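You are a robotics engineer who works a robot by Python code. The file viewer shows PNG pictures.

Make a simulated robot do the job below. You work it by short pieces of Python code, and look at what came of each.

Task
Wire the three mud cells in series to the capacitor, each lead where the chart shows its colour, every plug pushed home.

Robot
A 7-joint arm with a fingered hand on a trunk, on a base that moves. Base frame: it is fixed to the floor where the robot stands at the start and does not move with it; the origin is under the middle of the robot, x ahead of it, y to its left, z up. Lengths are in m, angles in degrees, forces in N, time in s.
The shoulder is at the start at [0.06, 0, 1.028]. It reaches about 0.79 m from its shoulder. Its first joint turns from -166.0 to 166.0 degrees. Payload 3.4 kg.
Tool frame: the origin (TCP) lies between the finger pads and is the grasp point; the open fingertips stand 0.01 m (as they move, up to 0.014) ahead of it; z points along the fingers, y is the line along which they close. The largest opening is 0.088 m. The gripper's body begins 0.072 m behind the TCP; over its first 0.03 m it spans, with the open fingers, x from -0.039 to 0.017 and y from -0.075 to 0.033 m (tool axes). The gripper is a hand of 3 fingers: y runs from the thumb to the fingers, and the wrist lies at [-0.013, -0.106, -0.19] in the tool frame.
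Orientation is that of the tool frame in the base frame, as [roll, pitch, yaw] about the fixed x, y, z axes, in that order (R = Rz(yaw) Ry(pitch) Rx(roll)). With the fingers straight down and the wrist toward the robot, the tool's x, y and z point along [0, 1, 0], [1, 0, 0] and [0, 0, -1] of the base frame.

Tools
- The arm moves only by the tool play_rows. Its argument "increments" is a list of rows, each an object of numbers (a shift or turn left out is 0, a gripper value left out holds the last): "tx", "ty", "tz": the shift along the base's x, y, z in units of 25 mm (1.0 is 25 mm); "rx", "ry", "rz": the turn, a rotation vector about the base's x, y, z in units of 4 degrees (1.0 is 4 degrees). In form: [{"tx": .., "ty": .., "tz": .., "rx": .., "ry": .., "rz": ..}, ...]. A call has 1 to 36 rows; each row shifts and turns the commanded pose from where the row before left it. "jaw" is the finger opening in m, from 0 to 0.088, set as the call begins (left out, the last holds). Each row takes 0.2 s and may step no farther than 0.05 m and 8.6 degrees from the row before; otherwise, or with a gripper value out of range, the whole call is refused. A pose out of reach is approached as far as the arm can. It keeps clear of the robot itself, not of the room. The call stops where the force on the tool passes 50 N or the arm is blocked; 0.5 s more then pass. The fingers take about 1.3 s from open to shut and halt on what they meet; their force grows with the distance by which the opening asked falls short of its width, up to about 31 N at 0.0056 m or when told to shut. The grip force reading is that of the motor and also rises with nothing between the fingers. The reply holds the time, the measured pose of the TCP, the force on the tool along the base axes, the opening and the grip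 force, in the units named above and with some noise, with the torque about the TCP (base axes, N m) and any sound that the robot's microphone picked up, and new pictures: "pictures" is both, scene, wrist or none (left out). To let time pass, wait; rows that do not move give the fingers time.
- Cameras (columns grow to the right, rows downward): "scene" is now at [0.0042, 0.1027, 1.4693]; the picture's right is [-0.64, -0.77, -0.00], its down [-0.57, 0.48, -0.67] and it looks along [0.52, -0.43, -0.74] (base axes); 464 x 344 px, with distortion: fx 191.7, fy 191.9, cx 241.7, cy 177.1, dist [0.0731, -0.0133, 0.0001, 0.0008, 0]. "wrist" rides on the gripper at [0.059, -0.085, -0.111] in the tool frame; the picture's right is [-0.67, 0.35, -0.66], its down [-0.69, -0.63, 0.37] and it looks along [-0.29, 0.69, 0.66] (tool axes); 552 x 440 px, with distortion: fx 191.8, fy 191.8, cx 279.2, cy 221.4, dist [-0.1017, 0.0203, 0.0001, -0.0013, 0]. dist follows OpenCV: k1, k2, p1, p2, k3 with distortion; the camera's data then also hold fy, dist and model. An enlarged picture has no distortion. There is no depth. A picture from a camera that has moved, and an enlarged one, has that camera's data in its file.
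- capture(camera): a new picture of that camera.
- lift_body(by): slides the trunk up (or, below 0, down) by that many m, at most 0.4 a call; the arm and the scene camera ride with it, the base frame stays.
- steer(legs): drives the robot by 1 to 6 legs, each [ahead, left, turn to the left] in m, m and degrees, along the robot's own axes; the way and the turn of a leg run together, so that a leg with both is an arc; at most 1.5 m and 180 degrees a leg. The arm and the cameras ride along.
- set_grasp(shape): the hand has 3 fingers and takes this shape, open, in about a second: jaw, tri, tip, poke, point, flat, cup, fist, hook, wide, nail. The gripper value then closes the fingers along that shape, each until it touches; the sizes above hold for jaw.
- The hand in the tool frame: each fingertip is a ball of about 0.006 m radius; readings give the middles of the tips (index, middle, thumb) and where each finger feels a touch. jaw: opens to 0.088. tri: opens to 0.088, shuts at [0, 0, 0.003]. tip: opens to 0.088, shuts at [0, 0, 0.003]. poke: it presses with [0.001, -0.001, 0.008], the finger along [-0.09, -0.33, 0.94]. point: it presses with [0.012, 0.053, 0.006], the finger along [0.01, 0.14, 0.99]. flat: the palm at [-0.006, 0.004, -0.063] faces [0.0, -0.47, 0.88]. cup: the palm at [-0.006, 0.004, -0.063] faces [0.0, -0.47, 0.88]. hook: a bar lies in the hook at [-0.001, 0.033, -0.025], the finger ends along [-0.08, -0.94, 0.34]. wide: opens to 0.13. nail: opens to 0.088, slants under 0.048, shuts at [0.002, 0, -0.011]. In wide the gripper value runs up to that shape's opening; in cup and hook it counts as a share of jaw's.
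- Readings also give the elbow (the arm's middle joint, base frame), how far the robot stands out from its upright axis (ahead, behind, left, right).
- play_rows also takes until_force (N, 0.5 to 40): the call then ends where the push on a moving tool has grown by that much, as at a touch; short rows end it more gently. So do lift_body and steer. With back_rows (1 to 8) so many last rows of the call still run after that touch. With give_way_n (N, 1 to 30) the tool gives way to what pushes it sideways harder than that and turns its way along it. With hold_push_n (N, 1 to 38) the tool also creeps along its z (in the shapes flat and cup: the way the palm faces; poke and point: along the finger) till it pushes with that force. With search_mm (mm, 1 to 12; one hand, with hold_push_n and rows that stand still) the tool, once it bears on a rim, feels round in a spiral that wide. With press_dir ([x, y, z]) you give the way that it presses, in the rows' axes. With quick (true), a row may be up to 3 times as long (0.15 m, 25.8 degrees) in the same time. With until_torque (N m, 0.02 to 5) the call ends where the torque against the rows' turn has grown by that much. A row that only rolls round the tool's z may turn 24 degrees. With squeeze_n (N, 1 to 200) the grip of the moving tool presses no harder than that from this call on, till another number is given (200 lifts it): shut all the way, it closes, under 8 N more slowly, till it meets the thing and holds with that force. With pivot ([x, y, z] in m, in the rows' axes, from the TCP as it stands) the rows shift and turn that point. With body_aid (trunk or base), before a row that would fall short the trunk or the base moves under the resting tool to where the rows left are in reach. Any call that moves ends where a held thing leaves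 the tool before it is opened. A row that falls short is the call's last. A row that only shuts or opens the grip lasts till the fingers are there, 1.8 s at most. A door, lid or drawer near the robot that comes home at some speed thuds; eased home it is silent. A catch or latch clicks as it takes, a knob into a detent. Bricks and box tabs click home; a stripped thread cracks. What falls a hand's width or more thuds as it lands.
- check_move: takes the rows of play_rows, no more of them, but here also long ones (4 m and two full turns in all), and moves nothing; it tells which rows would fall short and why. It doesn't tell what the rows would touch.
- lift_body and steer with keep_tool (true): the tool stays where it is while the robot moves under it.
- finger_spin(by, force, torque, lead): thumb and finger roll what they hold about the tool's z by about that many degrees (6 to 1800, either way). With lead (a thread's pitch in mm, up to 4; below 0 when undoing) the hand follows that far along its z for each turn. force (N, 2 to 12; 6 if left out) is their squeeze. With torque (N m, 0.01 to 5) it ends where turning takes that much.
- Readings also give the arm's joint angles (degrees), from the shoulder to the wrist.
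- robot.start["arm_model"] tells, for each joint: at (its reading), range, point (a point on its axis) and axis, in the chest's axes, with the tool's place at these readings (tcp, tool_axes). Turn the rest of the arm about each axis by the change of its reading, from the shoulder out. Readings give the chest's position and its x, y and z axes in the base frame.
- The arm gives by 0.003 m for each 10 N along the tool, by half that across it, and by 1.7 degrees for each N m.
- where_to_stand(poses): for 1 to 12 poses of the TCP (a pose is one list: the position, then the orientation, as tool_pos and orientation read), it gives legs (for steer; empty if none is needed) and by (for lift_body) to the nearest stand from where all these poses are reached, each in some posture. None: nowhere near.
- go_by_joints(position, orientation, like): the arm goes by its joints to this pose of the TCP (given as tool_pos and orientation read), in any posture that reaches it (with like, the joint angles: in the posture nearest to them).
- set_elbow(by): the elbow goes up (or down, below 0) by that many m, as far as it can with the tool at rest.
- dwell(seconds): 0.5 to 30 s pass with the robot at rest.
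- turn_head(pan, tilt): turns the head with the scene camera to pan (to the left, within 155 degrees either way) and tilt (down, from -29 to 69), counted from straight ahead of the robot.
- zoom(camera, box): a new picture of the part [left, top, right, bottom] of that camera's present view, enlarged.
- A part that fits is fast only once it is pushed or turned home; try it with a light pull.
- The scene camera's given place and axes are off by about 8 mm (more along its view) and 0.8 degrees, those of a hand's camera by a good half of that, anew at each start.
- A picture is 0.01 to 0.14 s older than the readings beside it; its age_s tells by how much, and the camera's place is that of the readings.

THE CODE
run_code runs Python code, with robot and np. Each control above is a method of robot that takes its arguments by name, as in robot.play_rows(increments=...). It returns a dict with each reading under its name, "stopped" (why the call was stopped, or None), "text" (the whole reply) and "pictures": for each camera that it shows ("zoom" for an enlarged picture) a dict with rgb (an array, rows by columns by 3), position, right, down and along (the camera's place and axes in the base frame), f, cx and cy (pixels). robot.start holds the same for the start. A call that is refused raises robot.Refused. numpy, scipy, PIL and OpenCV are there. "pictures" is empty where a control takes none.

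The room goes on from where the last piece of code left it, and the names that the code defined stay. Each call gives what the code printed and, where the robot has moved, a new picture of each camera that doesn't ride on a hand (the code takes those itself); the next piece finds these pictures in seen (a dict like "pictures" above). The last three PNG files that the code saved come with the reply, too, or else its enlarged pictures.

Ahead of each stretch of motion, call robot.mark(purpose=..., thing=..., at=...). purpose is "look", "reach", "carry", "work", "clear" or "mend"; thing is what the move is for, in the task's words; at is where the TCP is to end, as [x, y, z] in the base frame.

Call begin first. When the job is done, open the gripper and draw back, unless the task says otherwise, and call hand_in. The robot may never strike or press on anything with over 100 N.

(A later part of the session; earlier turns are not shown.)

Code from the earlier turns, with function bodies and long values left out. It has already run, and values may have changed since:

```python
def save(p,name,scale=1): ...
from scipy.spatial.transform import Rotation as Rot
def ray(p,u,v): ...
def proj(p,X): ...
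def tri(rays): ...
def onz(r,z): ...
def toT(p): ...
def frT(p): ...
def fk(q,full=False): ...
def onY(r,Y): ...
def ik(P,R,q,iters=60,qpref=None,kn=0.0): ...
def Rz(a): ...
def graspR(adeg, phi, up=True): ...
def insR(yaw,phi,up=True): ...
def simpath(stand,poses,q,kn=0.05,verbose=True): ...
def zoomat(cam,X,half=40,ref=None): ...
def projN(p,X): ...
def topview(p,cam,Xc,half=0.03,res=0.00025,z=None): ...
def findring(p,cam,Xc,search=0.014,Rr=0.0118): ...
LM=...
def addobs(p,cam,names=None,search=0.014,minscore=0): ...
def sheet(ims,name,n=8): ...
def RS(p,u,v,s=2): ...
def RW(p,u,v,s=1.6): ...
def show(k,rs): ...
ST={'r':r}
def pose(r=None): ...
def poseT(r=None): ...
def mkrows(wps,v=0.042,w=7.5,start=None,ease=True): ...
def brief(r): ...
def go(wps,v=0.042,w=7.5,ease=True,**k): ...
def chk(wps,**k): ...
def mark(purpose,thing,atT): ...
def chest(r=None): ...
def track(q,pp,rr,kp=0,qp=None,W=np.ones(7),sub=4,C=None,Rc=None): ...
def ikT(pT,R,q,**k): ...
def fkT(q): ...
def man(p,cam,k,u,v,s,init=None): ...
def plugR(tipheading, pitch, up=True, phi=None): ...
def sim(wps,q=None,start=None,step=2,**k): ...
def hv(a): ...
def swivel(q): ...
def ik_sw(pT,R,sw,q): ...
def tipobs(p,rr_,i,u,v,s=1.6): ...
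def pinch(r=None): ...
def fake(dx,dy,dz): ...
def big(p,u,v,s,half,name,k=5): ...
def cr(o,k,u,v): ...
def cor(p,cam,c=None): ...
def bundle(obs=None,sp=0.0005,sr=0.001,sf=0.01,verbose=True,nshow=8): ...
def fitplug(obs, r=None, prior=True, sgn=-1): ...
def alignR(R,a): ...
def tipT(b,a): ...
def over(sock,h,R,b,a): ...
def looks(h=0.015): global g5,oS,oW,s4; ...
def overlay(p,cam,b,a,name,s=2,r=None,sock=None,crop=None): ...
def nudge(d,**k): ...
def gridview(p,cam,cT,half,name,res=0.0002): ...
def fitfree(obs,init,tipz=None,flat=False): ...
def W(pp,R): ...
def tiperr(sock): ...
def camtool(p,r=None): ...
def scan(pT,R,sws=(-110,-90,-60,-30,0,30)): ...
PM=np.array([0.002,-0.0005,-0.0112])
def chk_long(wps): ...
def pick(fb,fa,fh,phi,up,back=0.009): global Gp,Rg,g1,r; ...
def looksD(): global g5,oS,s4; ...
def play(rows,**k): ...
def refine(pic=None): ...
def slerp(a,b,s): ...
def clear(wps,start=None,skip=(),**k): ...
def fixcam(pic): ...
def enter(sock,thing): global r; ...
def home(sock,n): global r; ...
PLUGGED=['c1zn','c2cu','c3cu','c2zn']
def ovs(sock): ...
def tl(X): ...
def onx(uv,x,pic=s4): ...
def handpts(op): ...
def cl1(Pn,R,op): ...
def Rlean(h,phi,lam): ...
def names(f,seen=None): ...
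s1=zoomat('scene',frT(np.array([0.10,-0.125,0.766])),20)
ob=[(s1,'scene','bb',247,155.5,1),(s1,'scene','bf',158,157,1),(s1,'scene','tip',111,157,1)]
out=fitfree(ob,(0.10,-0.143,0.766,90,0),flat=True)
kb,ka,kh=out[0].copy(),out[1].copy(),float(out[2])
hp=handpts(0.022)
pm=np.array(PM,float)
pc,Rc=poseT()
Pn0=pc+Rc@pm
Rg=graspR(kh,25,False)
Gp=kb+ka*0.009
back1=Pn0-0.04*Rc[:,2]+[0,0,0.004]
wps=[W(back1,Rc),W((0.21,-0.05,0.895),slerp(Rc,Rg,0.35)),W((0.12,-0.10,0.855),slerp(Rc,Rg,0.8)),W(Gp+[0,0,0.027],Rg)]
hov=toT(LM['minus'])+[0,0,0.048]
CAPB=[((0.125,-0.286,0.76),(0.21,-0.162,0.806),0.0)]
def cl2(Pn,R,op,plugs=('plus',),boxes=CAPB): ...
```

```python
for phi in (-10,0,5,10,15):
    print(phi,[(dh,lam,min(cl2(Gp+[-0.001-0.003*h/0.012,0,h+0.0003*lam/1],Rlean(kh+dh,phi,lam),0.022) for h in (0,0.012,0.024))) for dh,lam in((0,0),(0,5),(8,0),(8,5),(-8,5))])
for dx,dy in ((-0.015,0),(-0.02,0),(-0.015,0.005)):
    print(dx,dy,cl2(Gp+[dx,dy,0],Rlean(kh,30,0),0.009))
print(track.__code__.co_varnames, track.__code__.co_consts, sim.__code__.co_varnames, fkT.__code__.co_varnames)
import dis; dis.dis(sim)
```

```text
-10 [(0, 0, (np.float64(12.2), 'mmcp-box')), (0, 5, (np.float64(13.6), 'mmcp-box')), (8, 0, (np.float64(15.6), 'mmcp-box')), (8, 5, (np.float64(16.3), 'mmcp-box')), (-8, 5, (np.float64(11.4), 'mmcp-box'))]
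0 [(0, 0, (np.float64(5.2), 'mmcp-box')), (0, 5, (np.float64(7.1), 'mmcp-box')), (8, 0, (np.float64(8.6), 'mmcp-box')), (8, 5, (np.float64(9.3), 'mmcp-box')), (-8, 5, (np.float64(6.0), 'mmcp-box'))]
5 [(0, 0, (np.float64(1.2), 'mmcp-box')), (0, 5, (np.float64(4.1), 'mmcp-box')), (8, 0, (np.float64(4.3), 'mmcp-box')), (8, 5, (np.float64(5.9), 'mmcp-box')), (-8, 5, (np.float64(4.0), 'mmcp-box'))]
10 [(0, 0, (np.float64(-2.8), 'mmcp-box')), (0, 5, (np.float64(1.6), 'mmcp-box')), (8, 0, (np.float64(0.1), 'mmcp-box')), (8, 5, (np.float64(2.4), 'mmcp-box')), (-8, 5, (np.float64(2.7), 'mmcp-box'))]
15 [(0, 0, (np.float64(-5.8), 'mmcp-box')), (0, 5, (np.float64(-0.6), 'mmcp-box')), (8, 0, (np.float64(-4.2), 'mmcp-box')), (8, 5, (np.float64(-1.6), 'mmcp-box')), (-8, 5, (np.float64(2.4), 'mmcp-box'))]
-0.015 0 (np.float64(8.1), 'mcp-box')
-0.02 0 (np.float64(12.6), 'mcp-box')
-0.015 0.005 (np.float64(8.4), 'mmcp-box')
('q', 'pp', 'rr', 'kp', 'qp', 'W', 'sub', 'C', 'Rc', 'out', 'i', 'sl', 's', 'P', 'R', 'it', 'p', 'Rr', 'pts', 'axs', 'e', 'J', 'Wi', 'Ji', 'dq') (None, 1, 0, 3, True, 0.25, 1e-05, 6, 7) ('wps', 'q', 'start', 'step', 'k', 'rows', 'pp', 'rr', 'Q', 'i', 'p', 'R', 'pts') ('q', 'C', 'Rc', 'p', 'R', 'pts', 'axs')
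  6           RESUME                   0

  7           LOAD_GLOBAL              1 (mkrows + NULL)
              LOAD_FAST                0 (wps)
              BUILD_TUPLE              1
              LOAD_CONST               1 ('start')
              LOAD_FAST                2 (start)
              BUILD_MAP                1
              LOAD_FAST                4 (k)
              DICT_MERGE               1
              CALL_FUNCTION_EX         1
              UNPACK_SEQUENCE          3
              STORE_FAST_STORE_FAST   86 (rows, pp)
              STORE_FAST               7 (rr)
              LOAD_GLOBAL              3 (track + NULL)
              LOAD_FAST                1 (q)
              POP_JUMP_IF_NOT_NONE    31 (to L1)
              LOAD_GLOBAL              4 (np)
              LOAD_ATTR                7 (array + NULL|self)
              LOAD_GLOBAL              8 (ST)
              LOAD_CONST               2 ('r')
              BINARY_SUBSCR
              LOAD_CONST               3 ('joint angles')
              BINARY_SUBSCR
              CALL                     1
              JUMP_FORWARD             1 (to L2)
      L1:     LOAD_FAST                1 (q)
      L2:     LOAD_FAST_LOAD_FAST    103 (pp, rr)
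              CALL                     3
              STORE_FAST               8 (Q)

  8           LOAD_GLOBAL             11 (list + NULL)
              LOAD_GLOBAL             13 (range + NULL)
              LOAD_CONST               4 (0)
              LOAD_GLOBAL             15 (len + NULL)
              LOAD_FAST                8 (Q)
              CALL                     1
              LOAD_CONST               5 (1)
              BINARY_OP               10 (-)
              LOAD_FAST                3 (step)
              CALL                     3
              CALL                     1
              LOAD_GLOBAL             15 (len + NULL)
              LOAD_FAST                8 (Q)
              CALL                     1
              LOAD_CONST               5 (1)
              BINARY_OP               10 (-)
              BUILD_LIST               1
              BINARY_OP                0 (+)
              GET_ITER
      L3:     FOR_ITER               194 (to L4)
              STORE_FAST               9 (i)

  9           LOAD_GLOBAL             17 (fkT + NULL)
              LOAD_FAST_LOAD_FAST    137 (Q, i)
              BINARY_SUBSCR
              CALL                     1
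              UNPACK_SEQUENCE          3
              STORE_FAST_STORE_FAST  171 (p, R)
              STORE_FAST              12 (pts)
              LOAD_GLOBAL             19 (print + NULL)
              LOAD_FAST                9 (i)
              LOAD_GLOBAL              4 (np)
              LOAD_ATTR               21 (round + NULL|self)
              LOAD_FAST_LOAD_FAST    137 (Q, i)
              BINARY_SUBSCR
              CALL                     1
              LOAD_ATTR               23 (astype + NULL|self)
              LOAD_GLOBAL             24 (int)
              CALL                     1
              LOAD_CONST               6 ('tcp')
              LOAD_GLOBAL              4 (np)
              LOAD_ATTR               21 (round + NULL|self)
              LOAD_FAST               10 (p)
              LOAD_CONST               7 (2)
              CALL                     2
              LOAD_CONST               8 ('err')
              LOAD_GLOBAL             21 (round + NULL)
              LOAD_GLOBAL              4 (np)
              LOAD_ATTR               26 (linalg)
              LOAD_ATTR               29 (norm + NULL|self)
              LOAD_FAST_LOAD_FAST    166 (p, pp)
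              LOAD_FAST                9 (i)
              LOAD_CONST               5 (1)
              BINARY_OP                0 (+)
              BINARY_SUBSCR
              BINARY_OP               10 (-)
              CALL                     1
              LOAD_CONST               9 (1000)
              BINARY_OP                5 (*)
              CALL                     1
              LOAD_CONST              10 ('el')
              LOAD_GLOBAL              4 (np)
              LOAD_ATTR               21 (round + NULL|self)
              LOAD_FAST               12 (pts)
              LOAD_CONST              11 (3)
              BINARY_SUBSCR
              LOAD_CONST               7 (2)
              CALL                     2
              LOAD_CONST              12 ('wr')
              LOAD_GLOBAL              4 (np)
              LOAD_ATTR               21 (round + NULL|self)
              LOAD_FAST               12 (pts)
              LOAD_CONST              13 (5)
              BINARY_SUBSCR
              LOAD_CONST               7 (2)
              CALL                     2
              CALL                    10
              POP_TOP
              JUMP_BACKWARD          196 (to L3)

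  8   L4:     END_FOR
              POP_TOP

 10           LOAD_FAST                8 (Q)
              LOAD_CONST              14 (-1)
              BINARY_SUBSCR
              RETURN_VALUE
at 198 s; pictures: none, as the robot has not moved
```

```python
def runsim(wps,q,start,**k):
    rows,pp,rr=mkrows(wps,start=start,**k)
    Q=np.array(track(np.array(q,float),pp,rr))
    err=max(np.linalg.norm(fkT(Q[i])[0]-pp[i+1]) for i in range(len(Q)))
    return Q,err*1000
qn=np.array(ST['r']['joint angles']); pc,Rc=poseT(); Pn0=pc+Rc@pm
back1=Pn0-0.04*Rc[:,2]+[0,0,0.004]
import time,itertools
t0=time.time()
res={}
for (h1,f1),(h2,f2),(dh,ph0) in itertools.product([(135,-50),(150,-40),(120,-55)],[(105,-15),(120,-10),(95,-22)],[(5,0),(10,-8)]):
    Rg=Rlean(kh+dh,ph0,3)
    wA=[W(back1,Rc),W((0.21,-0.05,0.895),graspR(h1,f1,False)),W((0.12,-0.10,0.85),graspR(h2,f2,False)),W(Gp+[-0.005,0,0.024],Rg),W(Gp,Rg)]
    QA,eA=runsim(wA,qn,(pc,Rc))
    G2=Gp+[-0.019,0,0.0005]
    wB=[W(Gp+[-0.011,0,0.0005],Rlean(kh+dh,ph0/2+15,1)),W(G2,Rlean(kh+dh,32,0))]
    QB,eB=runsim(wB,QA[-1],wA[-1],w=5)
    print((h1,f1),(h2,f2),(dh,ph0),np.round(QA[-1]).astype(int),round(eA),np.round(QB[-1]).astype(int),round(eB))
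print(time.time()-t0)
```

```text
(135, -50) (105, -15) (5, 0) [  -7   26   18  121 -104   21  117] 0 [  46   45   58  129 -161   15  160] 0
(135, -50) (105, -15) (10, -8) [ -9  27  19 119 -99  26 105] 0 [  49   49   60  126 -156   11  147] 0
(135, -50) (120, -10) (5, 0) [ -12   26   13  121 -104   19  119] 0 [  45   44   57  129 -164   15  163] 0
(135, -50) (120, -10) (10, -8) [-12  27  16 119 -98  25 106] 0 [  49   48   60  126 -158   11  149] 0
(135, -50) (95, -22) (5, 0) [  -8   26   18  121 -104   21  117] 0 [  46   45   58  129 -161   15  160] 0
(135, -50) (95, -22) (10, -8) [ -9  27  19 119 -99  26 105] 0 [  49   49   60  126 -156   11  148] 0
(150, -40) (105, -15) (5, 0) [ -24   25    0  121 -104   15  122] 0 [  45   44   57  129 -164   15  164] 0
(150, -40) (105, -15) (10, -8) [-25  26   2 119 -96  20 107] 0 [  48   47   59  126 -164   10  156] 0
(150, -40) (120, -10) (5, 0) [ -30   25   -6  121 -104   13  124] 0 [  45   44   57  129 -164   15  164] 0
(150, -40) (120, -10) (10, -8) [-28  26  -1 119 -95  19 107] 0 [  47   47   59  126 -164   10  157] 0
(150, -40) (95, -22) (5, 0) [ -26   25   -2  121 -104   14  123] 0 [  45   44   57  129 -164   15  164] 0
(150, -40) (95, -22) (10, -8) [-29  26  -3 119 -95  18 108] 0 [  47   47   59  126 -164   10  157] 0
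(120, -55) (105, -15) (5, 0) [   1   28   27  121 -104   25  115] 0 [  48   47   60  129 -157   16  154] 0
(120, -55) (105, -15) (10, -8) [  -1   29   28  119 -100   29  104] 0 [  50   50   61  126 -151   11  142] 0
(120, -55) (120, -10) (5, 0) [  -3   27   23  121 -104   23  116] 0 [  47   46   59  129 -159   16  156] 0
(120, -55) (120, -10) (10, -8) [  -3   28   26  119 -100   29  104] 0 [  50   50   61  126 -152   11  143] 0
(120, -55) (95, -22) (5, 0) [   0   28   26  121 -104   24  115] 0 [  47   47   60  129 -157   16  154] 0
(120, -55) (95, -22) (10, -8) [  -2   29   27  119 -100   29  104] 0 [  50   50   61  126 -152   11  142] 0
6.375185251235962
at 198 s; pictures: none, as the robot has not moved
```

```python
dh,ph0=5,0
Rg=Rlean(kh+dh,ph0,3)
wA=[W(back1,Rc),W((0.21,-0.05,0.895),graspR(125,-53,False)),W((0.12,-0.10,0.85),graspR(102,-17,False)),W(Gp+[-0.005,0,0.024],Rg),W(Gp,Rg)]
QA,eA=runsim(wA,qn,(pc,Rc))
G2=Gp+[-0.019,0,0.0005]
wB=[W(Gp+[-0.011,0,0.0005],Rlean(kh+dh,15,1)),W(G2,Rlean(kh+dh,32,0))]
QB,eB=runsim(wB,QA[-1],wA[-1],w=5)
print(np.round(QB).astype(int))
for hd in (-10,0,10,20,30):
  for (h1,f1),(h2,f2) in [((115,10),(150,-30)),((125,20),(165,-20)),((105,-5),(140,-42)),((135,25),(175,-15))]:
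    Ri=insR(hd,24,False)
    wC=[W(G2+[0,0,0.025],graspR(kh+dh+5,30,False)),W((0.075,-0.165,0.85),graspR(h1,f1,False)),W((0.11,-0.23,0.865),graspR(h2+hd/2,f2,False)),W(hov,Ri),W(hov-[0,0,0.029],insR(hd,16,False))]
    QC,eC=runsim(wC,QB[-1],wB[-1])
    print(hd,(h1,f1),(h2,f2),len(QC),'min q5',round(QC[:,4].min()),'max q4',round(QC[:,3].max()),'err',round(eC),np.round(QC[-1]).astype(int),'maxstep',np.round(np.abs(np.diff(QC,axis=0)).max()))
```

```text
[[  -1   27   24  122 -107   21  119]
 [   3   26   26  123 -114   18  126]
 [  10   27   31  125 -125   15  137]
 [  20   29   39  126 -136   15  146]
 [  30   33   47  127 -145   15  152]
 [  39   39   54  128 -152   15  154]
 [  45   44   58  128 -156   16  156]
 [  47   46   59  129 -158   16  156]]
-10 (115, 10) (150, -30) 20 min q5 -164 max q4 128 err 4 [  79   98   80  126 -164   21  -14] maxstep 18.0
-10 (125, 20) (165, -20) 21 min q5 -164 max q4 128 err 4 [  79   98   80  126 -164   21  -14] maxstep 19.0
-10 (105, -5) (140, -42) 21 min q5 -164 max q4 132 err 23 [  79   98   80  126 -164   21  -14] maxstep 55.0
-10 (135, 25) (175, -15) 23 min q5 -164 max q4 128 err 4 [  79   98   80  126 -164   21  -14] maxstep 18.0
0 (115, 10) (150, -30) 21 min q5 -164 max q4 128 err 1 [  79   89   78  121 -164    4  -11] maxstep 14.0
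0 (125, 20) (165, -20) 22 min q5 -164 max q4 128 err 1 [  79   89   78  121 -164    4  -11] maxstep 14.0
0 (105, -5) (140, -42) 23 min q5 -164 max q4 132 err 14 [  79   89   78  121 -164    4  -11] maxstep 55.0
0 (135, 25) (175, -15) 23 min q5 -164 max q4 128 err 2 [  79   89   78  121 -164    4  -11] maxstep 14.0
10 (115, 10) (150, -30) 22 min q5 -164 max q4 128 err 1 [  77   84   75  114 -164  -12   -9] maxstep 12.0
10 (125, 20) (165, -20) 22 min q5 -164 max q4 128 err 1 [  77   84   75  114 -164  -12   -9] maxstep 12.0
10 (105, -5) (140, -42) 24 min q5 -164 max q4 132 err 10 [  77   84   75  114 -164  -12   -9] maxstep 72.0
10 (135, 25) (175, -15) 24 min q5 -164 max q4 128 err 2 [  77   84   75  114 -164  -12   -9] maxstep 12.0
20 (115, 10) (150, -30) 23 min q5 -164 max q4 128 err 1 [  73   80   72  106 -164  -28   -9] maxstep 12.0
20 (125, 20) (165, -20) 23 min q5 -164 max q4 128 err 1 [  73   80   72  106 -164  -28   -9] maxstep 10.0
20 (105, -5) (140, -42) 26 min q5 -164 max q4 132 err 7 [  73   80   72  106 -164  -28   -9] maxstep 65.0
20 (135, 25) (175, -15) 25 min q5 -164 max q4 128 err 2 [  73   80   72  106 -164  -28   -9] maxstep 9.0
30 (115, 10) (150, -30) 24 min q5 -164 max q4 128 err 1 [  68   78   69   96 -164  -43   -9] maxstep 11.0
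30 (125, 20) (165, -20) 24 min q5 -164 max q4 128 err 1 [  68   78   69   96 -164  -43   -9] maxstep 10.0
30 (105, -5) (140, -42) 28 min q5 -164 max q4 133 err 7 [  68   78   69   96 -164  -43   -9] maxstep 70.0
30 (135, 25) (175, -15) 25 min q5 -164 max q4 128 err 2 [  67   77   68   96 -162  -44  -10] maxstep 10.0
at 198 s; pictures: none, as the robot has not moved
```

```python
rng=np.random.default_rng(0)
def seqA(x):
    h1,f1,l1,h2,f2,l2,z2,y2=x
    return [W(back1,Rc),W((0.21,-0.05,0.895),Rlean(h1,f1,l1)),W((0.115,y2,z2),Rlean(h2,f2,l2)),W(Gp+[-0.005,0,0.024],Rg),W(Gp,Rg)]
def seqC(hd,v1=(115,10),v2=(150,-30)):
    return [W(G2+[0,0,0.025],graspR(kh+dh+5,30,False)),W((0.075,-0.165,0.85),graspR(*v1,False)),W((0.11,-0.23,0.865),graspR(v2[0]+hd/2,v2[1],False)),W(hov,insR(hd,24,False)),W(hov-[0,0,0.029],insR(hd,16,False))]
t0=time.time(); found=[]
while time.time()-t0<100:
    x=[rng.uniform(100,175),rng.uniform(-60,-10),rng.uniform(-25,10),rng.uniform(80,150),rng.uniform(-25,25),rng.uniform(-25,15),rng.uniform(0.84,0.90),rng.uniform(-0.12,-0.06)]
    wA=seqA(x)
    QA,eA=runsim(wA,qn,(pc,Rc))
    if eA<2 and (QA[-1][5]<0 or QA[-1][4]>-80):
        QB,eB=runsim(wB,QA[-1],wA[-1],w=5)
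        QC,eC=runsim(seqC(-12),QB[-1],wB[-1])
        found.append((len(QA),x,QA[-1],QB[-1],QC[-1],max(eB,eC),np.abs(QC[:,4]).max()))
print(len(found))
for f in sorted(found,key=lambda f:(f[5]>2 or f[6]>160,f[0]))[:20]:
    print(f[0],np.round(f[1],2),np.round(f[2]).astype(int),np.round(f[3]).astype(int),np.round(f[4]).astype(int),round(f[5]),round(f[6]))
```

```text
59
21 [143.62 -38.79  -1.95 117.2   -4.16 -10.92   0.84  -0.06] [-62  32 -42 121 -35  -3  66] [-29  27 -20 129 -52 -33  82] [-15  33 -22 127 -35 -64 -57] 0 134
21 [158.79 -59.64  -3.41 121.62 -19.72  -1.31   0.89  -0.09] [-75  42 -57 121 -76 -12 115] [-62  43 -56 129 -53 -49 102] [-48  52 -57 127 -25 -77 -35] 0 100
21 [124.6  -13.32   5.11 107.17   4.99  14.39   0.88  -0.11] [-61  32 -40 121 -16  -2  46] [ -7  26   3 129 -48 -26  71] [ 10  31   4 127 -38 -58 -68] 0 142
22 [133.03 -12.27  -7.5  109.77   6.01  14.8    0.9   -0.09] [-61  32 -41 121 -25  -2  56] [-17  26  -8 129 -50 -29  77] [ -3  31  -9 127 -37 -61 -62] 0 138
22 [137.5  -22.8  -18.8  107.16 -21.86   4.04   0.85  -0.1 ] [-74  40 -56 121 -75 -11 114] [-61  42 -55 129 -53 -49 101] [-47  51 -56 127 -26 -77 -36] 0 102
22 [152.05 -30.73   0.65 116.4   -1.86 -13.53   0.85  -0.08] [-58  31 -37 121  18  -2  12] [ 27  32  37 129 -28 -17  39] [ 33  34  27 127 -39 -51 -78] 0 84
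23 [152.4  -18.62  -5.94 126.03  -6.84 -17.34   0.88  -0.12] [-61  32 -40 121 -21  -2  52] [-13  26  -4 129 -49 -28  75] [  1  31  -5 127 -37 -60 -64] 0 140
23 [131.23 -41.86   7.88 125.3    4.49  12.87   0.86  -0.08] [-62  32 -41 121 -28  -2  59] [-21  26 -13 129 -51 -30  78] [ -7  32 -14 127 -36 -62 -61] 0 137
23 [133.34 -10.02  -1.66 122.68  -2.65   6.89   0.84  -0.08] [-62  32 -41 121 -28  -2  59] [-21  26 -12 129 -51 -30  78] [ -7  32 -13 127 -36 -62 -61] 0 137
24 [144.9  -15.44  -6.37 112.72  12.27  -6.84   0.88  -0.12] [-65  33 -44 121 -55  -4  87] [-47  33 -40 129 -53 -40  92] [-33  40 -41 127 -31 -70 -47] 0 124
24 [137.02 -37.02  -8.54 105.25  10.64   7.6    0.85  -0.12] [-62  32 -42 121 -36  -3  67] [-30  28 -22 129 -52 -33  83] [-17  33 -23 127 -35 -65 -57] 0 134
24 [121.26 -51.     4.85 127.5    1.86   8.14   0.85  -0.08] [-66  34 -46 121 -59  -4  93] [-51  35 -44 129 -53 -42  94] [-37  42 -44 127 -30 -72 -45] 0 120
25 [158.37 -15.58  -2.9  104.95   1.41 -15.94   0.89  -0.11] [-61  32 -40 121 -21  -2  52] [-13  26  -4 129 -49 -28  74] [  2  31  -4 127 -37 -60 -65] 0 140
25 [153.47 -24.53  -1.12 138.97   3.87  -4.36   0.87  -0.07] [-63  33 -43 121 -46  -3  78] [-40  30 -32 129 -53 -37  88] [-26  36 -33 127 -33 -68 -52] 0 129
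25 [163.02 -35.65   4.25  91.53 -17.72 -15.59   0.89  -0.07] [-70  37 -51 121 -71  -7 107] [-58  39 -52 129 -53 -46  99] [-44  47 -52 127 -27 -75 -39] 0 108
26 [165.16 -28.3   -7.62  91.45   8.69 -12.28   0.88  -0.09] [-55  29 -33 121  51  -3 -23] [ 39  38  50 129  -5 -14   9] [ 43  38  38 127 -40 -47 -85] 0 51
26 [156.48 -38.04  -4.41  88.92  11.31 -13.8    0.85  -0.07] [-58  30 -37 121  28  -2   1] [ 32  34  43 129 -19 -15  28] [ 36  35  31 127 -40 -49 -80] 0 64
26 [123.72 -41.16  -7.7  113.07  16.12 -18.07   0.89  -0.07] [-61  32 -41 121 -26  -2  57] [-19  26 -10 129 -50 -29  77] [ -5  31 -11 127 -37 -62 -62] 0 138
26 [151.78 -11.89  -1.94  96.38   1.84 -20.13   0.88  -0.08] [-35  26 -11 121  75 -11 -54] [ 42  41  54 129   6 -14  -4] [ 48  41  44 127 -39 -44 -89] 0 46
27 [153.94 -59.2    1.53 115.89  21.46 -22.36   0.89  -0.12] [-62  32 -42 121 -35  -3  67] [-29  27 -21 129 -52 -33  82] [-16  33 -22 127 -35 -65 -57] 0 134
at 198 s; pictures: none, as the robot has not moved
```

```python
cands=[[158.8,-59.6,-3.4,121.6,-19.7,-1.3,0.89,-0.09],[137.5,-22.8,-18.8,107.2,-21.9,4.0,0.85,-0.10],[143.6,-38.8,-2,117.2,-4.2,-10.9,0.84,-0.06],[152,-35,-8,118,-8,-8,0.86,-0.085],[155,-40,-10,120,-10,-5,0.87,-0.09]]
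for x in cands:
    QA,eA=runsim(seqA(x),qn,(pc,Rc))
    print(x,len(QA)); print(np.round(QA[::2]).astype(int).tolist())
    outs=[]
    for k in range(8):
        xx=np.array(x)+rng.normal(size=8)*[2,2,2,2,2,2,0.003,0.003]
        Q_,e_=runsim(seqA(xx),qn+rng.normal(size=7)*0.5,(pc,Rc)); outs.append((int(Q_[-1][0]),int(Q_[-1][4]),int(Q_[-1][5])))
    print('   ',outs)
```

```text
[158.8, -59.6, -3.4, 121.6, -19.7, -1.3, 0.89, -0.09] 21
[[-13, 55, 19, 72, -157, 33, 66], [-11, 44, 22, 90, -154, 36, 68], [-6, 31, 27, 103, -150, 24, 75], [-9, 23, 21, 106, -134, 11, 72], [-62, 22, -40, 107, -110, -7, 73], [-82, 30, -64, 108, -122, -17, 104], [-90, 37, -76, 108, -124, -25, 123], [-93, 41, -81, 111, -121, -28, 138], [-91, 41, -78, 117, -114, -24, 145], [-83, 38, -66, 122, -100, -14, 137], [-75, 41, -57, 121, -76, -12, 115]]
    [(-54, -129, 3), (-27, -103, 13), (-35, -104, 11), (-39, -106, 9), (-73, -74, -10), (-23, -103, 15), (-31, -104, 12), (-21, -103, 16)]
[137.5, -22.8, -18.8, 107.2, -21.9, 4.0, 0.85, -0.1] 22
[[-12, 55, 19, 73, -157, 33, 66], [-12, 47, 21, 85, -155, 37, 68], [-6, 42, 27, 91, -156, 31, 78], [3, 39, 34, 94, -157, 21, 89], [8, 37, 38, 95, -152, 12, 96], [-4, 30, 24, 97, -134, 6, 98], [-66, 30, -46, 102, -114, -7, 109], [-91, 48, -75, 108, -122, -19, 139], [-94, 54, -79, 112, -121, -25, 152], [-89, 44, -73, 119, -111, -19, 148], [-74, 35, -54, 122, -87, -7, 123]]
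    [(-50, -115, 5), (-50, -115, 5), (-74, -75, -11), (-25, -103, 14), (-78, -76, -15), (-13, -103, 18), (-12, -103, 19), (-48, -112, 5)]
[143.6, -38.8, -2, 117.2, -4.2, -10.9, 0.84, -0.06] 21
[[-12, 55, 19, 73, -157, 33, 66], [-13, 47, 21, 85, -152, 37, 65], [-14, 40, 20, 90, -134, 31, 59], [-15, 34, 19, 89, -100, 22, 39], [-5, 32, 29, 91, -70, 21, 18], [2, 28, 34, 98, -60, 16, 20], [-6, 22, 22, 108, -63, 5, 40], [-48, 21, -23, 115, -52, -4, 54], [-61, 22, -37, 119, -40, 0, 59], [-62, 24, -41, 122, -36, 3, 63], [-62, 32, -42, 121, -34, -2, 66]]
    [(-61, -24, -2), (-4, -103, 22), (-62, -39, -2), (-61, -27, -2), (-61, -22, -2), (-61, -24, -2), (0, -104, 23), (-61, -22, -2)]
[152, -35, -8, 118, -8, -8, 0.86, -0.085] 21
[[-12, 55, 19, 73, -157, 33, 66], [-12, 47, 21, 86, -154, 37, 67], [-9, 39, 24, 92, -148, 27, 69], [-9, 33, 21, 93, -133, 11, 69], [-27, 28, -4, 93, -119, -7, 76], [-33, 24, -13, 100, -120, -12, 90], [-40, 19, -19, 108, -121, -9, 103], [-59, 19, -37, 115, -127, -7, 126], [-76, 25, -56, 119, -127, -8, 146], [-73, 29, -54, 122, -121, -5, 152], [-53, 29, -31, 121, -122, 4, 149]]
    [(-54, -127, 3), (-47, -111, 6), (-54, -125, 3), (-56, -139, 2), (-65, -57, -3), (-50, -116, 4), (-54, -125, 3), (-54, -125, 3)]
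[155, -40, -10, 120, -10, -5, 0.87, -0.09] 21
[[-12, 55, 19, 73, -157, 33, 66], [-12, 46, 21, 86, -155, 37, 68], [-7, 39, 26, 94, -153, 28, 74], [-1, 33, 29, 96, -148, 13, 80], [-6, 27, 21, 98, -137, 0, 85], [-22, 21, 1, 103, -134, -8, 100], [-41, 18, -20, 109, -143, -11, 124], [-62, 19, -42, 113, -151, -11, 150], [-74, 23, -54, 118, -149, -10, 166], [-70, 27, -50, 122, -142, -4, 172], [-57, 30, -35, 121, -142, 3, 171]]
    [(-54, -126, 3), (-56, -142, 2), (-56, -142, 2), (-56, -142, 2), (-55, -134, 2), (-56, -142, 2), (-56, -142, 2), (-56, -142, 2)]
at 198 s; pictures: none, as the robot has not moved
```

```python
wA=[W(back1,Rc),W((0.21,-0.05,0.895),graspR(125,-53,False)),W((0.12,-0.10,0.85),graspR(102,-17,False)),W(Gp+[-0.005,0,0.024],Rg),W(Gp,Rg)]
QA,eA=runsim(wA,qn,(pc,Rc)); QB,eB=runsim(wB,QA[-1],wA[-1],w=5)
wC=seqC(-4); QC,eC=runsim(wC,QB[-1],wB[-1])
print(np.round(QC).astype(int),eC)
G3=np.array([0.086,-0.506,0.766]); Rg3=graspR(-95,25,True)
Rm=wC[-1][1]; Pm=hov-[0,0,0.029]
wD=[W(Pm-0.04*Rm[:,2]+[0,0,0.006],Rm),W((0.07,-0.33,0.87),slerp(Rm,Rg3,0.4)),W((0.07,-0.46,0.84),slerp(Rm,Rg3,0.85)),W(G3+[0,0,0.025],Rg3),W(G3,Rg3)]
QD,eD=runsim(wD,QC[-1],wC[-1]); print(np.round(QD[::2]).astype(int),eD)
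hov3=toT(LM['c3zn'])+[0,0,0.048]
for hd in (5,15):
    Ri=insR(hd,20,True)
    wE=[W(G3+[0,0,0.025],Rg3),W((0.13,-0.47,0.87),slerp(Rg3,Ri,0.4)),W((0.25,-0.41,0.91),slerp(Rg3,Ri,0.85)),W(hov3,Ri),W(hov3-[0,0,0.029],insR(hd,12,True))]
    QE,eE=runsim(wE,QD[-1],wD[-1]); print(np.round(QE[::2]).astype(int),eE)
chk_long(wA+wB+wC)
```

```text
[[  47   42   60  128 -157   10  155]
 [  47   36   60  126 -157    2  154]
 [  47   29   60  124 -158   -6  153]
 [  48   23   59  123 -160  -12  152]
 [  48   19   59  122 -163  -15  150]
 [  45   15   57  122 -164  -17  146]
 [  43   12   53  122 -164  -17  140]
 [  41   11   51  122 -164  -16  133]
 [  42   10   51  122 -164  -15  126]
 [  46   11   55  123 -164  -12  117]
 [  54   13   61  124 -163   -9  107]
 [  61   17   68  125 -164   -6   97]
 [  66   24   73  125 -164   -3   84]
 [  69   32   74  124 -164   -1   71]
 [  71   41   75  123 -164    0   57]
 [  72   50   76  122 -164    1   43]
 [  74   59   78  121 -164    3   29]
 [  76   70   79  122 -164    6   15]
 [  78   83   79  123 -164   10   -1]
 [  79   92   79  123 -164   11  -12]] 1.166103082923077
[[  82   91   79  127 -164   12  -12]
 [  90   90   81  138 -162   17  -10]
 [  97   91   84  146 -158   28   -5]
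 [ 100   92   89  147 -153   42    2]
 [  99   93   94  147 -146   54   10]
 [  99   93   96  146 -141   61   14]
 [  99   93   97  141 -137   66   18]
 [  97   93   98  134 -133   72   22]
 [  92   95   95  121 -131   76   27]
 [  92   97   89  120 -136   73   29]] 23.841679183199066
[[  91   96   92  120 -134   75   28]
 [  91   95   97  120 -130   77   29]
 [  90   97  101  120 -130   78   38]
 [  89  102  104  121 -134   77   51]
 [  88  107  106  122 -141   77   66]
 [  85  112  107  123 -148   76   78]
 [  79  115  108  120 -156   76   90]
 [  71  117  110  116 -164   77  103]
 [  64  106  104  107 -164   76  127]
 [  47   96   97   85 -164   73  150]
 [  43   88   82   79 -164   68  172]] 29.89741165309905
[[  91   96   92  120 -134   75   28]
 [  91   95   97  120 -129   77   29]
 [  90   97  102  119 -128   77   36]
 [  89  102  105  120 -130   76   48]
 [  88  107  107  120 -135   74   61]
 [  86  111  109  120 -141   73   72]
 [  81  115  110  119 -147   71   83]
 [  73  117  112  114 -156   70   95]
 [  64  118  113  107 -164   70  109]
 [  51  105  106   88 -164   64  136]
 [  50   91   84   84 -164   56  170]] 31.4435183502765
12 every row is in reach
at 198 s; pictures: scene
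```

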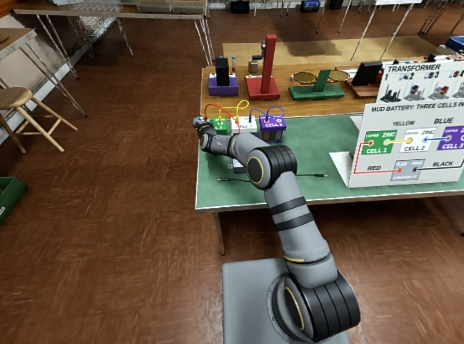

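```python
def ik(q,P_,R_):
    pp=np.array([fkT(np.array(q,float))[0]]+[P_]*6); rr=Rot.from_matrix([fkT(np.array(q,float))[1]]+[R_]*6)
    return np.array(track(np.array(q,float),pp,rr))[-1]
for qg in ([-10,26,15,121,76,-19,-61],[-40,26,-17,121,70,-10,-50],[-75,42,-57,121,-76,-12,115],[-62,32,-42,121,-35,-3,66]):
    qg=ik(qg,*W(Gp,Rg))
    QB,eB=runsim(wB,qg,wA[-1],w=5)
    wC=seqC(-15); QC,eC=runsim(wC,QB[-1],wB[-1])
    Rm=wC[-1][1]
    wD=[W(Pm-0.04*Rm[:,2]+[0,0,0.006],Rm),W((0.085,-0.33,0.87),slerp(Rm,Rg3,0.45)),W((0.08,-0.46,0.84),slerp(Rm,Rg3,0.9)),W(G3+[0,0,0.025],Rg3),W(G3,Rg3)]
    QD,eD=runsim(wD,QC[-1],wC[-1])
    print(np.round(qg).astype(int),np.round(QB[-1]).astype(int),np.round(QC[-1]).astype(int),round(eC),'D',np.round(QD[-1]).astype(int),round(eD),QD[:,3].max().round())
    for hd in (5,15,25):
        Ri=insR(hd,20,True)
        wE=[W(G3+[0,0,0.025],Rg3),W((0.13,-0.47,0.87),slerp(Rg3,Ri,0.4)),W((0.25,-0.41,0.91),slerp(Rg3,Ri,0.85)),W(hov3,Ri),W(hov3-[0,0,0.029],insR(hd,12,True))]
        QE,eE=runsim(wE,QD[-1],wD[-1]); print('    E',hd,np.round(QE[-1]).astype(int),round(eE),np.abs(QE).max(0).round())
```

```text
[-10  26  15 121  76 -20 -62] [ 46  45  58 129  17 -15 -18] [ 48  42  46 128 -32 -45 -94] 0 D [  58   32   37  120   58  -23 -100] 1 147.0
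    E 5 [ 38  75  63  79  21 -64  14] 0 [ 82.  75.  72. 123.  79.  64. 112.]
    E 15 [ 47  81  71  83  11 -54   7] 0 [ 86.  81.  76. 121.  84.  54. 113.]
    E 25 [ 55  92  82  84   4 -42  -6] 0 [ 88.  92.  82. 120.  98.  42. 118.]
[-41  26 -18 121  74  -9 -50] [ 42  41  53 129   4 -14  -2] [ 41  37  37 128 -33 -48 -88] 0 D [ 49  30  27 120  55 -19 -94] 1 147.0
    E 5 [ 36  72  58  79  24 -63  17] 0 [ 78.  72.  66. 123.  79.  63. 108.]
    E 15 [ 46  79  69  83  12 -54  10] 0 [ 84.  79.  74. 121.  85.  54. 111.]
    E 25 [-31  73 -62  85 164  35 -38] 40 [ 50.  73.  62. 120. 164.  35. 122.]
[-75  42 -57 121 -76 -12 115] [-62  43 -56 129 -53 -49 102] [-52  53 -59 128 -21 -75 -33] 0 D [ -6  31 -33 120 -27 -10   8] 1 147.0
    E 5 [-12  55 -17  79  55 -37  56] 0 [ 12.  55.  32. 123.  70.  37.  56.]
    E 15 [ 13  52  12  83  28 -41  54] 0 [ 35.  52.  32. 121.  44.  41.  54.]
    E 25 [ 36  59  40  84   7 -38  44] 0 [ 67.  59.  46. 120.  32.  38.  44.]
[-62  32 -42 121 -35  -3  66] [-29  27 -20 129 -52 -33  82] [-18  33 -23 128 -30 -63 -58] 0 D [ 12  27 -13 120  16  -9 -42] 1 147.0
    E 5 [ 21  58  31  79  38 -54  33] 0 [ 46.  58.  33. 123.  55.  54.  44.]
    E 15 [ 38  66  51  83  19 -50  26] 0 [ 70.  66.  54. 121.  41.  50.  44.]
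    E 25 [ 52  81  71  84   6 -41   9] 0 [ 81.  81.  71. 120.  33.  41.  44.]
at 198 s; pictures: none, as the robot has not moved
```

```python
back2=Pn0-0.075*Rc[:,2]+[0,0,0.0]
QR,_=runsim([W(back1,Rc),W((0.255,-0.04,0.895),Rc)],qn,(pc,Rc)); qr=QR[-1]; print(np.round(qr))
hoverP=Gp+[-0.012,0.003,0.05]
qh=ik([-75,42,-57,121,-76,-12,115],*W(hoverP,Rg)); print(np.round(qh))
for qh in (qh,ik([-80,45,-62,121,-78,-16,120],*W(hoverP,Rg)),ik([-10,22,15,121,76,-19,-61],*W(hoverP,Rg))):
    print('to',np.round(qh))
    path=[]
    for s_ in np.linspace(0,1,11):
        p_,R_,pts=fkT(qr+(qh-qr)*s_); path.append((p_,R_))
        print('  ',np.round(p_+R_@pm,3),'z',np.round(R_[:,2],2),'x',np.round(R_[:,0],2),'wr',np.round(pts[5],2),'el',np.round(pts[3],2))
    clear(path[1:],start=path[0])
```

```text
[ -14.   43.   21.   93. -153.   42.   67.]
[ -87.   36.  -70.  123. -109.  -14.  146.]
to [ -87.   36.  -70.  123. -109.  -14.  146.]
   [ 0.255 -0.04   0.895] z [ 0.89 -0.4  -0.22] x [-0.18  0.13 -0.98] wr [ 0.05 -0.07  0.94] el [-0.14 -0.23  1.13]
   [ 0.234 -0.041  0.848] z [ 0.84 -0.4  -0.37] x [-0.32  0.17 -0.93] wr [ 0.04 -0.07  0.92] el [-0.15 -0.21  1.13]
   [ 0.213 -0.05   0.811] z [ 0.76 -0.42 -0.5 ] x [-0.44  0.23 -0.87] wr [ 0.03 -0.07  0.91] el [-0.16 -0.19  1.13]
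   [ 0.192 -0.065  0.785] z [ 0.66 -0.44 -0.61] x [-0.52  0.32 -0.8 ] wr [ 0.02 -0.08  0.91] el [-0.17 -0.18  1.13]
   [ 0.173 -0.081  0.769] z [ 0.55 -0.46 -0.7 ] x [-0.55  0.42 -0.72] wr [ 0.02 -0.09  0.91] el [-0.18 -0.17  1.13]
   [ 0.155 -0.098  0.763] z [ 0.44 -0.46 -0.77] x [-0.55  0.54 -0.64] wr [ 0.01 -0.1   0.91] el [-0.2  -0.15  1.14]
   [ 0.139 -0.112  0.764] z [ 0.33 -0.44 -0.84] x [-0.5   0.67 -0.55] wr [ 0.   -0.11  0.92] el [-0.22 -0.14  1.14]
   [ 0.124 -0.123  0.771] z [ 0.23 -0.38 -0.9 ] x [-0.42  0.79 -0.44] wr [-0.   -0.12  0.94] el [-0.23 -0.14  1.15]
   [ 0.111 -0.13   0.783] z [ 0.14 -0.29 -0.95] x [-0.3   0.9  -0.32] wr [-0.01 -0.13  0.95] el [-0.25 -0.13  1.15]
   [ 0.098 -0.132  0.798] z [ 0.09 -0.16 -0.98] x [-0.16  0.97 -0.17] wr [-0.02 -0.14  0.97] el [-0.27 -0.13  1.15]
   [ 0.086 -0.131  0.816] z [ 0.05  0.   -1.  ] x [-0.02  1.    0.  ] wr [-0.03 -0.15  0.99] el [-0.29 -0.13  1.16]
clearance mm [(-2, 'ip', 'table', 7), (0, 'pip', 'table', 7), (17, 'cam', 'table', 5), (17, 'mpip', 'table', 7), (19, 'thenar', 'table', 7)] rows 16
to [ -89.   39.  -73.  123. -103.  -17.  143.]
   [ 0.255 -0.04   0.895] z [ 0.89 -0.4  -0.22] x [-0.18  0.13 -0.98] wr [ 0.05 -0.07  0.94] el [-0.14 -0.23  1.13]
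   [ 0.233 -0.042  0.842] z [ 0.84 -0.4  -0.37] x [-0.33  0.17 -0.93] wr [ 0.04 -0.07  0.92] el [-0.15 -0.21  1.13]
   [ 0.21  -0.054  0.801] z [ 0.75 -0.43 -0.51] x [-0.45  0.23 -0.86] wr [ 0.03 -0.07  0.91] el [-0.16 -0.19  1.13]
   [ 0.188 -0.07   0.773] z [ 0.64 -0.46 -0.62] x [-0.54  0.31 -0.79] wr [ 0.02 -0.08  0.9 ] el [-0.17 -0.18  1.13]
   [ 0.168 -0.089  0.756] z [ 0.52 -0.48 -0.7 ] x [-0.57  0.41 -0.71] wr [ 0.02 -0.09  0.9 ] el [-0.18 -0.16  1.13]
   [ 0.15  -0.106  0.749] z [ 0.4  -0.49 -0.78] x [-0.56  0.54 -0.63] wr [ 0.01 -0.1   0.9 ] el [-0.2  -0.15  1.13]
   [ 0.134 -0.121  0.751] z [ 0.29 -0.46 -0.84] x [-0.51  0.67 -0.54] wr [ 0.   -0.11  0.91] el [-0.21 -0.14  1.13]
   [ 0.12  -0.131  0.76 ] z [ 0.19 -0.4  -0.89] x [-0.42  0.79 -0.45] wr [-0.   -0.12  0.93] el [-0.23 -0.13  1.14]
   [ 0.107 -0.136  0.774] z [ 0.12 -0.3  -0.95] x [-0.3   0.9  -0.33] wr [-0.01 -0.13  0.95] el [-0.25 -0.12  1.14]
   [ 0.096 -0.136  0.793] z [ 0.07 -0.17 -0.98] x [-0.16  0.97 -0.18] wr [-0.02 -0.14  0.97] el [-0.27 -0.12  1.15]
   [ 0.086 -0.131  0.816] z [ 0.05  0.   -1.  ] x [-0.02  1.    0.  ] wr [-0.03 -0.15  0.99] el [-0.29 -0.12  1.15]
clearance mm [(-8, 'ip', 'table', 6), (-8, 'pip', 'table', 6), (2, 'mpip', 'table', 7), (6, 'thenar', 'table', 7), (9, 'cam', 'table', 6)] rows 16
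to [-10.  16.  17. 123. 100. -20. -84.]
   [ 0.255 -0.04   0.895] z [ 0.89 -0.4  -0.22] x [-0.18  0.13 -0.98] wr [ 0.05 -0.07  0.94] el [-0.14 -0.23  1.13]
   [ 0.23  -0.079  0.85 ] z [ 0.73 -0.53 -0.42] x [-0.4   0.16 -0.9 ] wr [ 0.05 -0.07  0.95] el [-0.15 -0.23  1.13]
   [ 0.19  -0.095  0.811] z [ 0.55 -0.57 -0.62] x [-0.61  0.24 -0.76] wr [ 0.04 -0.08  0.96] el [-0.15 -0.24  1.14]
   [ 0.147 -0.091  0.787] z [ 0.37 -0.51 -0.78] x [-0.74  0.34 -0.58] wr [ 0.03 -0.09  0.96] el [-0.16 -0.24  1.15]
   [ 0.112 -0.073  0.779] z [ 0.23 -0.38 -0.9 ] x [-0.8   0.45 -0.39] wr [ 0.02 -0.1   0.97] el [-0.17 -0.24  1.16]
   [ 0.092 -0.051  0.784] z [ 0.14 -0.22 -0.97] x [-0.79  0.56 -0.24] wr [ 0.02 -0.1   0.97] el [-0.18 -0.25  1.17]
   [ 0.089 -0.037  0.799] z [ 0.11 -0.07 -0.99] x [-0.73  0.67 -0.13] wr [ 0.01 -0.11  0.98] el [-0.19 -0.25  1.17]
   [ 0.097 -0.039  0.815] z [ 0.14  0.03 -0.99] x [-0.61  0.79 -0.06] wr [-0.   -0.12  0.98] el [-0.2  -0.25  1.18]
   [ 0.106 -0.059  0.825] z [ 0.16  0.07 -0.98] x [-0.44  0.9  -0.01] wr [-0.01 -0.13  0.98] el [-0.21 -0.26  1.19]
   [ 0.105 -0.093  0.826] z [ 0.15  0.04 -0.99] x [-0.23  0.97  0.  ] wr [-0.02 -0.14  0.99] el [-0.22 -0.26  1.19]
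   [ 0.086 -0.131  0.816] z [ 0.05  0.   -1.  ] x [-0.02  1.    0.  ] wr [-0.03 -0.15  0.99] el [-0.23 -0.26  1.2 ]
clearance mm [(9, 'pip', 'table', 9), (20, 'ip', 'table', 9), (26, 'mpip', 'table', 9), (30, 'mpip', 'cap', 20), (32, 'pip', 'cap', 20)] rows 20
at 198 s; pictures: none, as the robot has not moved
```

```python
def okA(x,q0):
    wA=seqA(x)
    QA,eA=runsim(wA,q0,(pc,Rc))
    q=QA[-1]
    good=eA<2 and q[5]<0 and -100<q[4]<100
    return good,QA
def rotlen(x):
    w=[(pc,Rc)]+seqA(x)
    return sum(np.degrees(Rot.from_matrix(w[i+1][1]@w[i][1].T).magnitude()) for i in range(len(w)-1))
t0=time.time(); found=[]
while time.time()-t0<200:
    x=np.array([rng.uniform(115,165),rng.uniform(-50,-10),rng.uniform(-15,8),rng.uniform(75,125),rng.uniform(-15,20),rng.uniform(-25,-5),rng.uniform(0.84,0.88),rng.uniform(-0.115,-0.06)])
    g,QA=okA(x,qn)
    if not g: continue
    n=0; outs=[]
    for k in range(6):
        g2,Q_=okA(x+rng.normal(size=8)*[2,2,2,2,2,2,0.003,0.003],qn+rng.normal(size=7)*0.5)
        if not g2: break
        n+=1; outs.append(int(Q_[-1][4]))
    if n>=6: found.append((rotlen(x),len(QA),x,QA[-1],outs,np.abs(np.diff(QA,axis=0)).max()))
for f in sorted(found,key=lambda f:f[0])[:15]:
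    print(round(f[0]),f[1],np.round(f[2],3).tolist(),np.round(f[3]).astype(int),f[4],round(f[5]))
print(np.degrees(Rot.from_matrix(Rg@Rc.T).magnitude()))
```

```text
111 21 [149.05, -36.638, 0.114, 119.36, -8.436, -11.781, 0.874, -0.061] [-65  34 -45 121 -59  -4  92] [-58, -26, -21, -18, -51, -46] 30
115 21 [148.758, -33.771, 3.652, 110.693, -8.69, -21.229, 0.87, -0.074] [-59  31 -38 121  10  -2  20] [-19, 25, 1, 19, 21, 8] 36
115 22 [139.379, -21.28, 2.893, 97.507, 3.912, -10.678, 0.854, -0.083] [-62  32 -41 121 -28  -2  59] [-34, -27, 7, -30, -53, -22] 28
117 22 [127.333, -33.142, -3.055, 118.113, 3.928, -8.774, 0.853, -0.097] [-62  32 -42 121 -39  -3  70] [-48, -21, 0, -20, -31, -21] 33
117 22 [130.362, -13.12, 3.764, 109.403, 6.862, -11.033, 0.853, -0.101] [-60  31 -39 121  -6  -2  36] [-41, -48, -6, -14, -1, -12] 31
118 23 [142.18, -32.142, -3.891, 124.673, 2.302, -5.374, 0.842, -0.066] [-63  33 -43 121 -44  -3  76] [-23, -41, -22, -20, -37, -11] 23
121 23 [141.219, -19.586, -9.293, 91.683, 0.723, -15.751, 0.852, -0.084] [-59  31 -39 121   4  -2  26] [-26, 64, -14, 1, 9, 17] 41
121 23 [138.343, -44.5, 0.743, 108.007, 11.025, -13.313, 0.878, -0.068] [-61  32 -40 121 -14  -2  44] [-26, -61, -4, -12, -50, -24] 33
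121 23 [152.491, -25.17, -4.193, 112.076, -9.608, -18.389, 0.846, -0.072] [-60  31 -39 121  -7  -2  37] [26, 69, -1, 6, 0, -3] 33
122 23 [133.794, -16.987, -1.254, 101.222, 0.492, -20.323, 0.853, -0.078] [-61  32 -40 121 -15  -2  45] [-3, -8, -30, -21, -3, -13] 40
123 23 [138.965, -15.964, 7.224, 111.934, -6.694, -24.182, 0.862, -0.089] [-56  30 -35 121  39  -3 -10] [40, 9, 67, 65, 43, 34] 31
123 23 [136.518, -25.407, -6.606, 121.981, 5.154, -18.798, 0.867, -0.075] [-58  30 -37 121  27  -2   3] [24, 6, 20, 18, 11, 13] 30
123 23 [148.339, -27.1, -2.919, 104.541, -11.256, -23.232, 0.853, -0.11] [-59  31 -38 121  17  -2  13] [40, 74, 12, -1, -16, 14] 42
125 23 [135.621, -15.528, -11.613, 90.064, 0.419, -20.124, 0.854, -0.114] [-59  31 -38 121   8  -2  22] [12, 69, -5, -9, 1, -9] 39
126 25 [123.92, -29.438, -4.286, 112.053, 12.844, -12.131, 0.843, -0.101] [-60  31 -39 121   0  -2  31] [-30, 7, 0, 5, 12, -1] 31
94.78984718308412
at 198 s; pictures: none, as the robot has not moved
```

```python
x=[144,-28,3,105,-3,-15,0.862,-0.078]
wA=seqA(x)[:-1]
print([okA(np.array(x)+rng.normal(size=8)*[1,1,1,1,1,1,0.002,0.002],qn+rng.normal(size=7)*0.5)[1][-1].round().astype(int).tolist() for k in range(5)])
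sim(wA,step=2); clear(wA,skip=('c1cu',))
rows=mkrows(wA)[0]
txt=robot.check_move(increments=rows)['text']; print(txt[:40])
if txt.startswith('every'):
    mark('clear','red plug in cell 1 copper socket',wA[0][0])
    r=play([{}],jaw=0.022)
    mark('reach','left plug of the black lead',W(Gp,Rg)[0])
    r=go(wA)
    w1=zoomat('wrist',frT(Gp+ka*0.01),60); save(w1,'a.png')
    s2=zoomat('scene',frT(np.array([0.22,-0.22,0.82])),70); save(s2,'b.png')
```

```text
[[-61, 32, -40, 121, -21, -2, 52], [-61, 32, -40, 121, -23, -2, 54], [-60, 31, -39, 121, -9, -2, 39], [-61, 32, -41, 121, -24, -2, 55], [-61, 32, -40, 121, -14, -2, 45]]
0 [ -12   55   19   73 -157   33   66] tcp [ 0.33 -0.06  0.88] err 0 el [-0.11 -0.23  1.08] wr [ 0.12 -0.08  0.93]
2 [ -13   47   21   85 -152   36   65] tcp [ 0.29 -0.05  0.89] err 0 el [-0.13 -0.23  1.11] wr [ 0.08 -0.07  0.94]
4 [ -14   40   20   89 -135   26   59] tcp [ 0.27 -0.05  0.89] err 0 el [-0.15 -0.23  1.14] wr [ 0.07 -0.07  0.98]
6 [-16  35  15  86 -86  15  25] tcp [ 0.25 -0.05  0.89] err 0 el [-0.16 -0.23  1.15] wr [ 0.08 -0.08  1.02]
8 [ -1  36  34  84 -56  22  -1] tcp [ 0.22 -0.05  0.89] err 0 el [-0.15 -0.27  1.15] wr [ 0.09 -0.1   1.05]
10 [  4  32  36  91 -49  18   7] tcp [ 0.2  -0.05  0.88] err 0 el [-0.17 -0.28  1.16] wr [ 0.07 -0.11  1.05]
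12 [-14  21  12 105 -56   5  37] tcp [ 0.17 -0.06  0.88] err 0 el [-0.21 -0.25  1.19] wr [ 0.03 -0.12  1.04]
14 [-70  23 -48 115 -41  -6  51] tcp [ 0.14 -0.07  0.86] err 0 el [-0.26 -0.18  1.19] wr [-0.01 -0.13  1.02]
16 [-80  25 -56 120 -31  -2  55] tcp [ 0.11 -0.09  0.84] err 0 el [-0.28 -0.17  1.18] wr [-0.03 -0.12  1.  ]
18 [-67  26 -45 122 -29   1  57] tcp [ 0.1  -0.13  0.79] err 0 el [-0.25 -0.18  1.18] wr [-0.02 -0.14  0.97]
19 [-63  26 -42 122 -29   2  57] tcp [ 0.09 -0.14  0.78] err 0 el [-0.25 -0.18  1.18] wr [-0.02 -0.15  0.96]
clearance mm [(9, 'ip', 'cell1', 0), (10, 'thenar', 'cell1', 0), (11, 'mpip', 'cap', 20), (17, 'ip', 'plug c1zn', 0), (19, 'pip', 'cell1', 0)] rows 20
every row is in reach
fingertips at the 
t 199.5 stop None TCP_T [ 0.3482 -0.0678  0.8743] F_T [ 0.1 -0.3  0.6] tq [-0.01, 0.02, -0.03] w 0.023 gf 0.1
 q [-11.8, 57.8, 19.2, 68.6, -158.8, 31.0, 66.6] elbowT [-0.102 -0.233  1.067] chest z 0.9558 tips [[0.0018, 0.0163, -0.0108], [-0.0067, -0.0034, -0.041], [0.0012, -0.0193, -0.011]]
 > mean force: [-0.63, -0.26, -0.2]
 > joints allow a turn about the tool's z of: [70.0, -20.0]
t 204.4 stop None TCP_T [ 0.0929 -0.1354  0.7821] F_T [ 0.4  0.2 -0.6] tq [0.02, 0.02, 0.01] w 0.0225 gf 0.0
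 q [-63.6, 26.2, -42.4, 121.7, -29.4, 2.5, 58.5] elbowT [-0.252 -0.18   1.179] chest z 0.9558 tips [[0.0018, 0.0163, -0.0108], [-0.0068, -0.0034, -0.0398], [0.0013, -0.0179, -0.0111]]
 > joints allow a turn about the tool's z of: [170.0, -10.0]
at 204 s; pictures: scene, a.png, b.png
```

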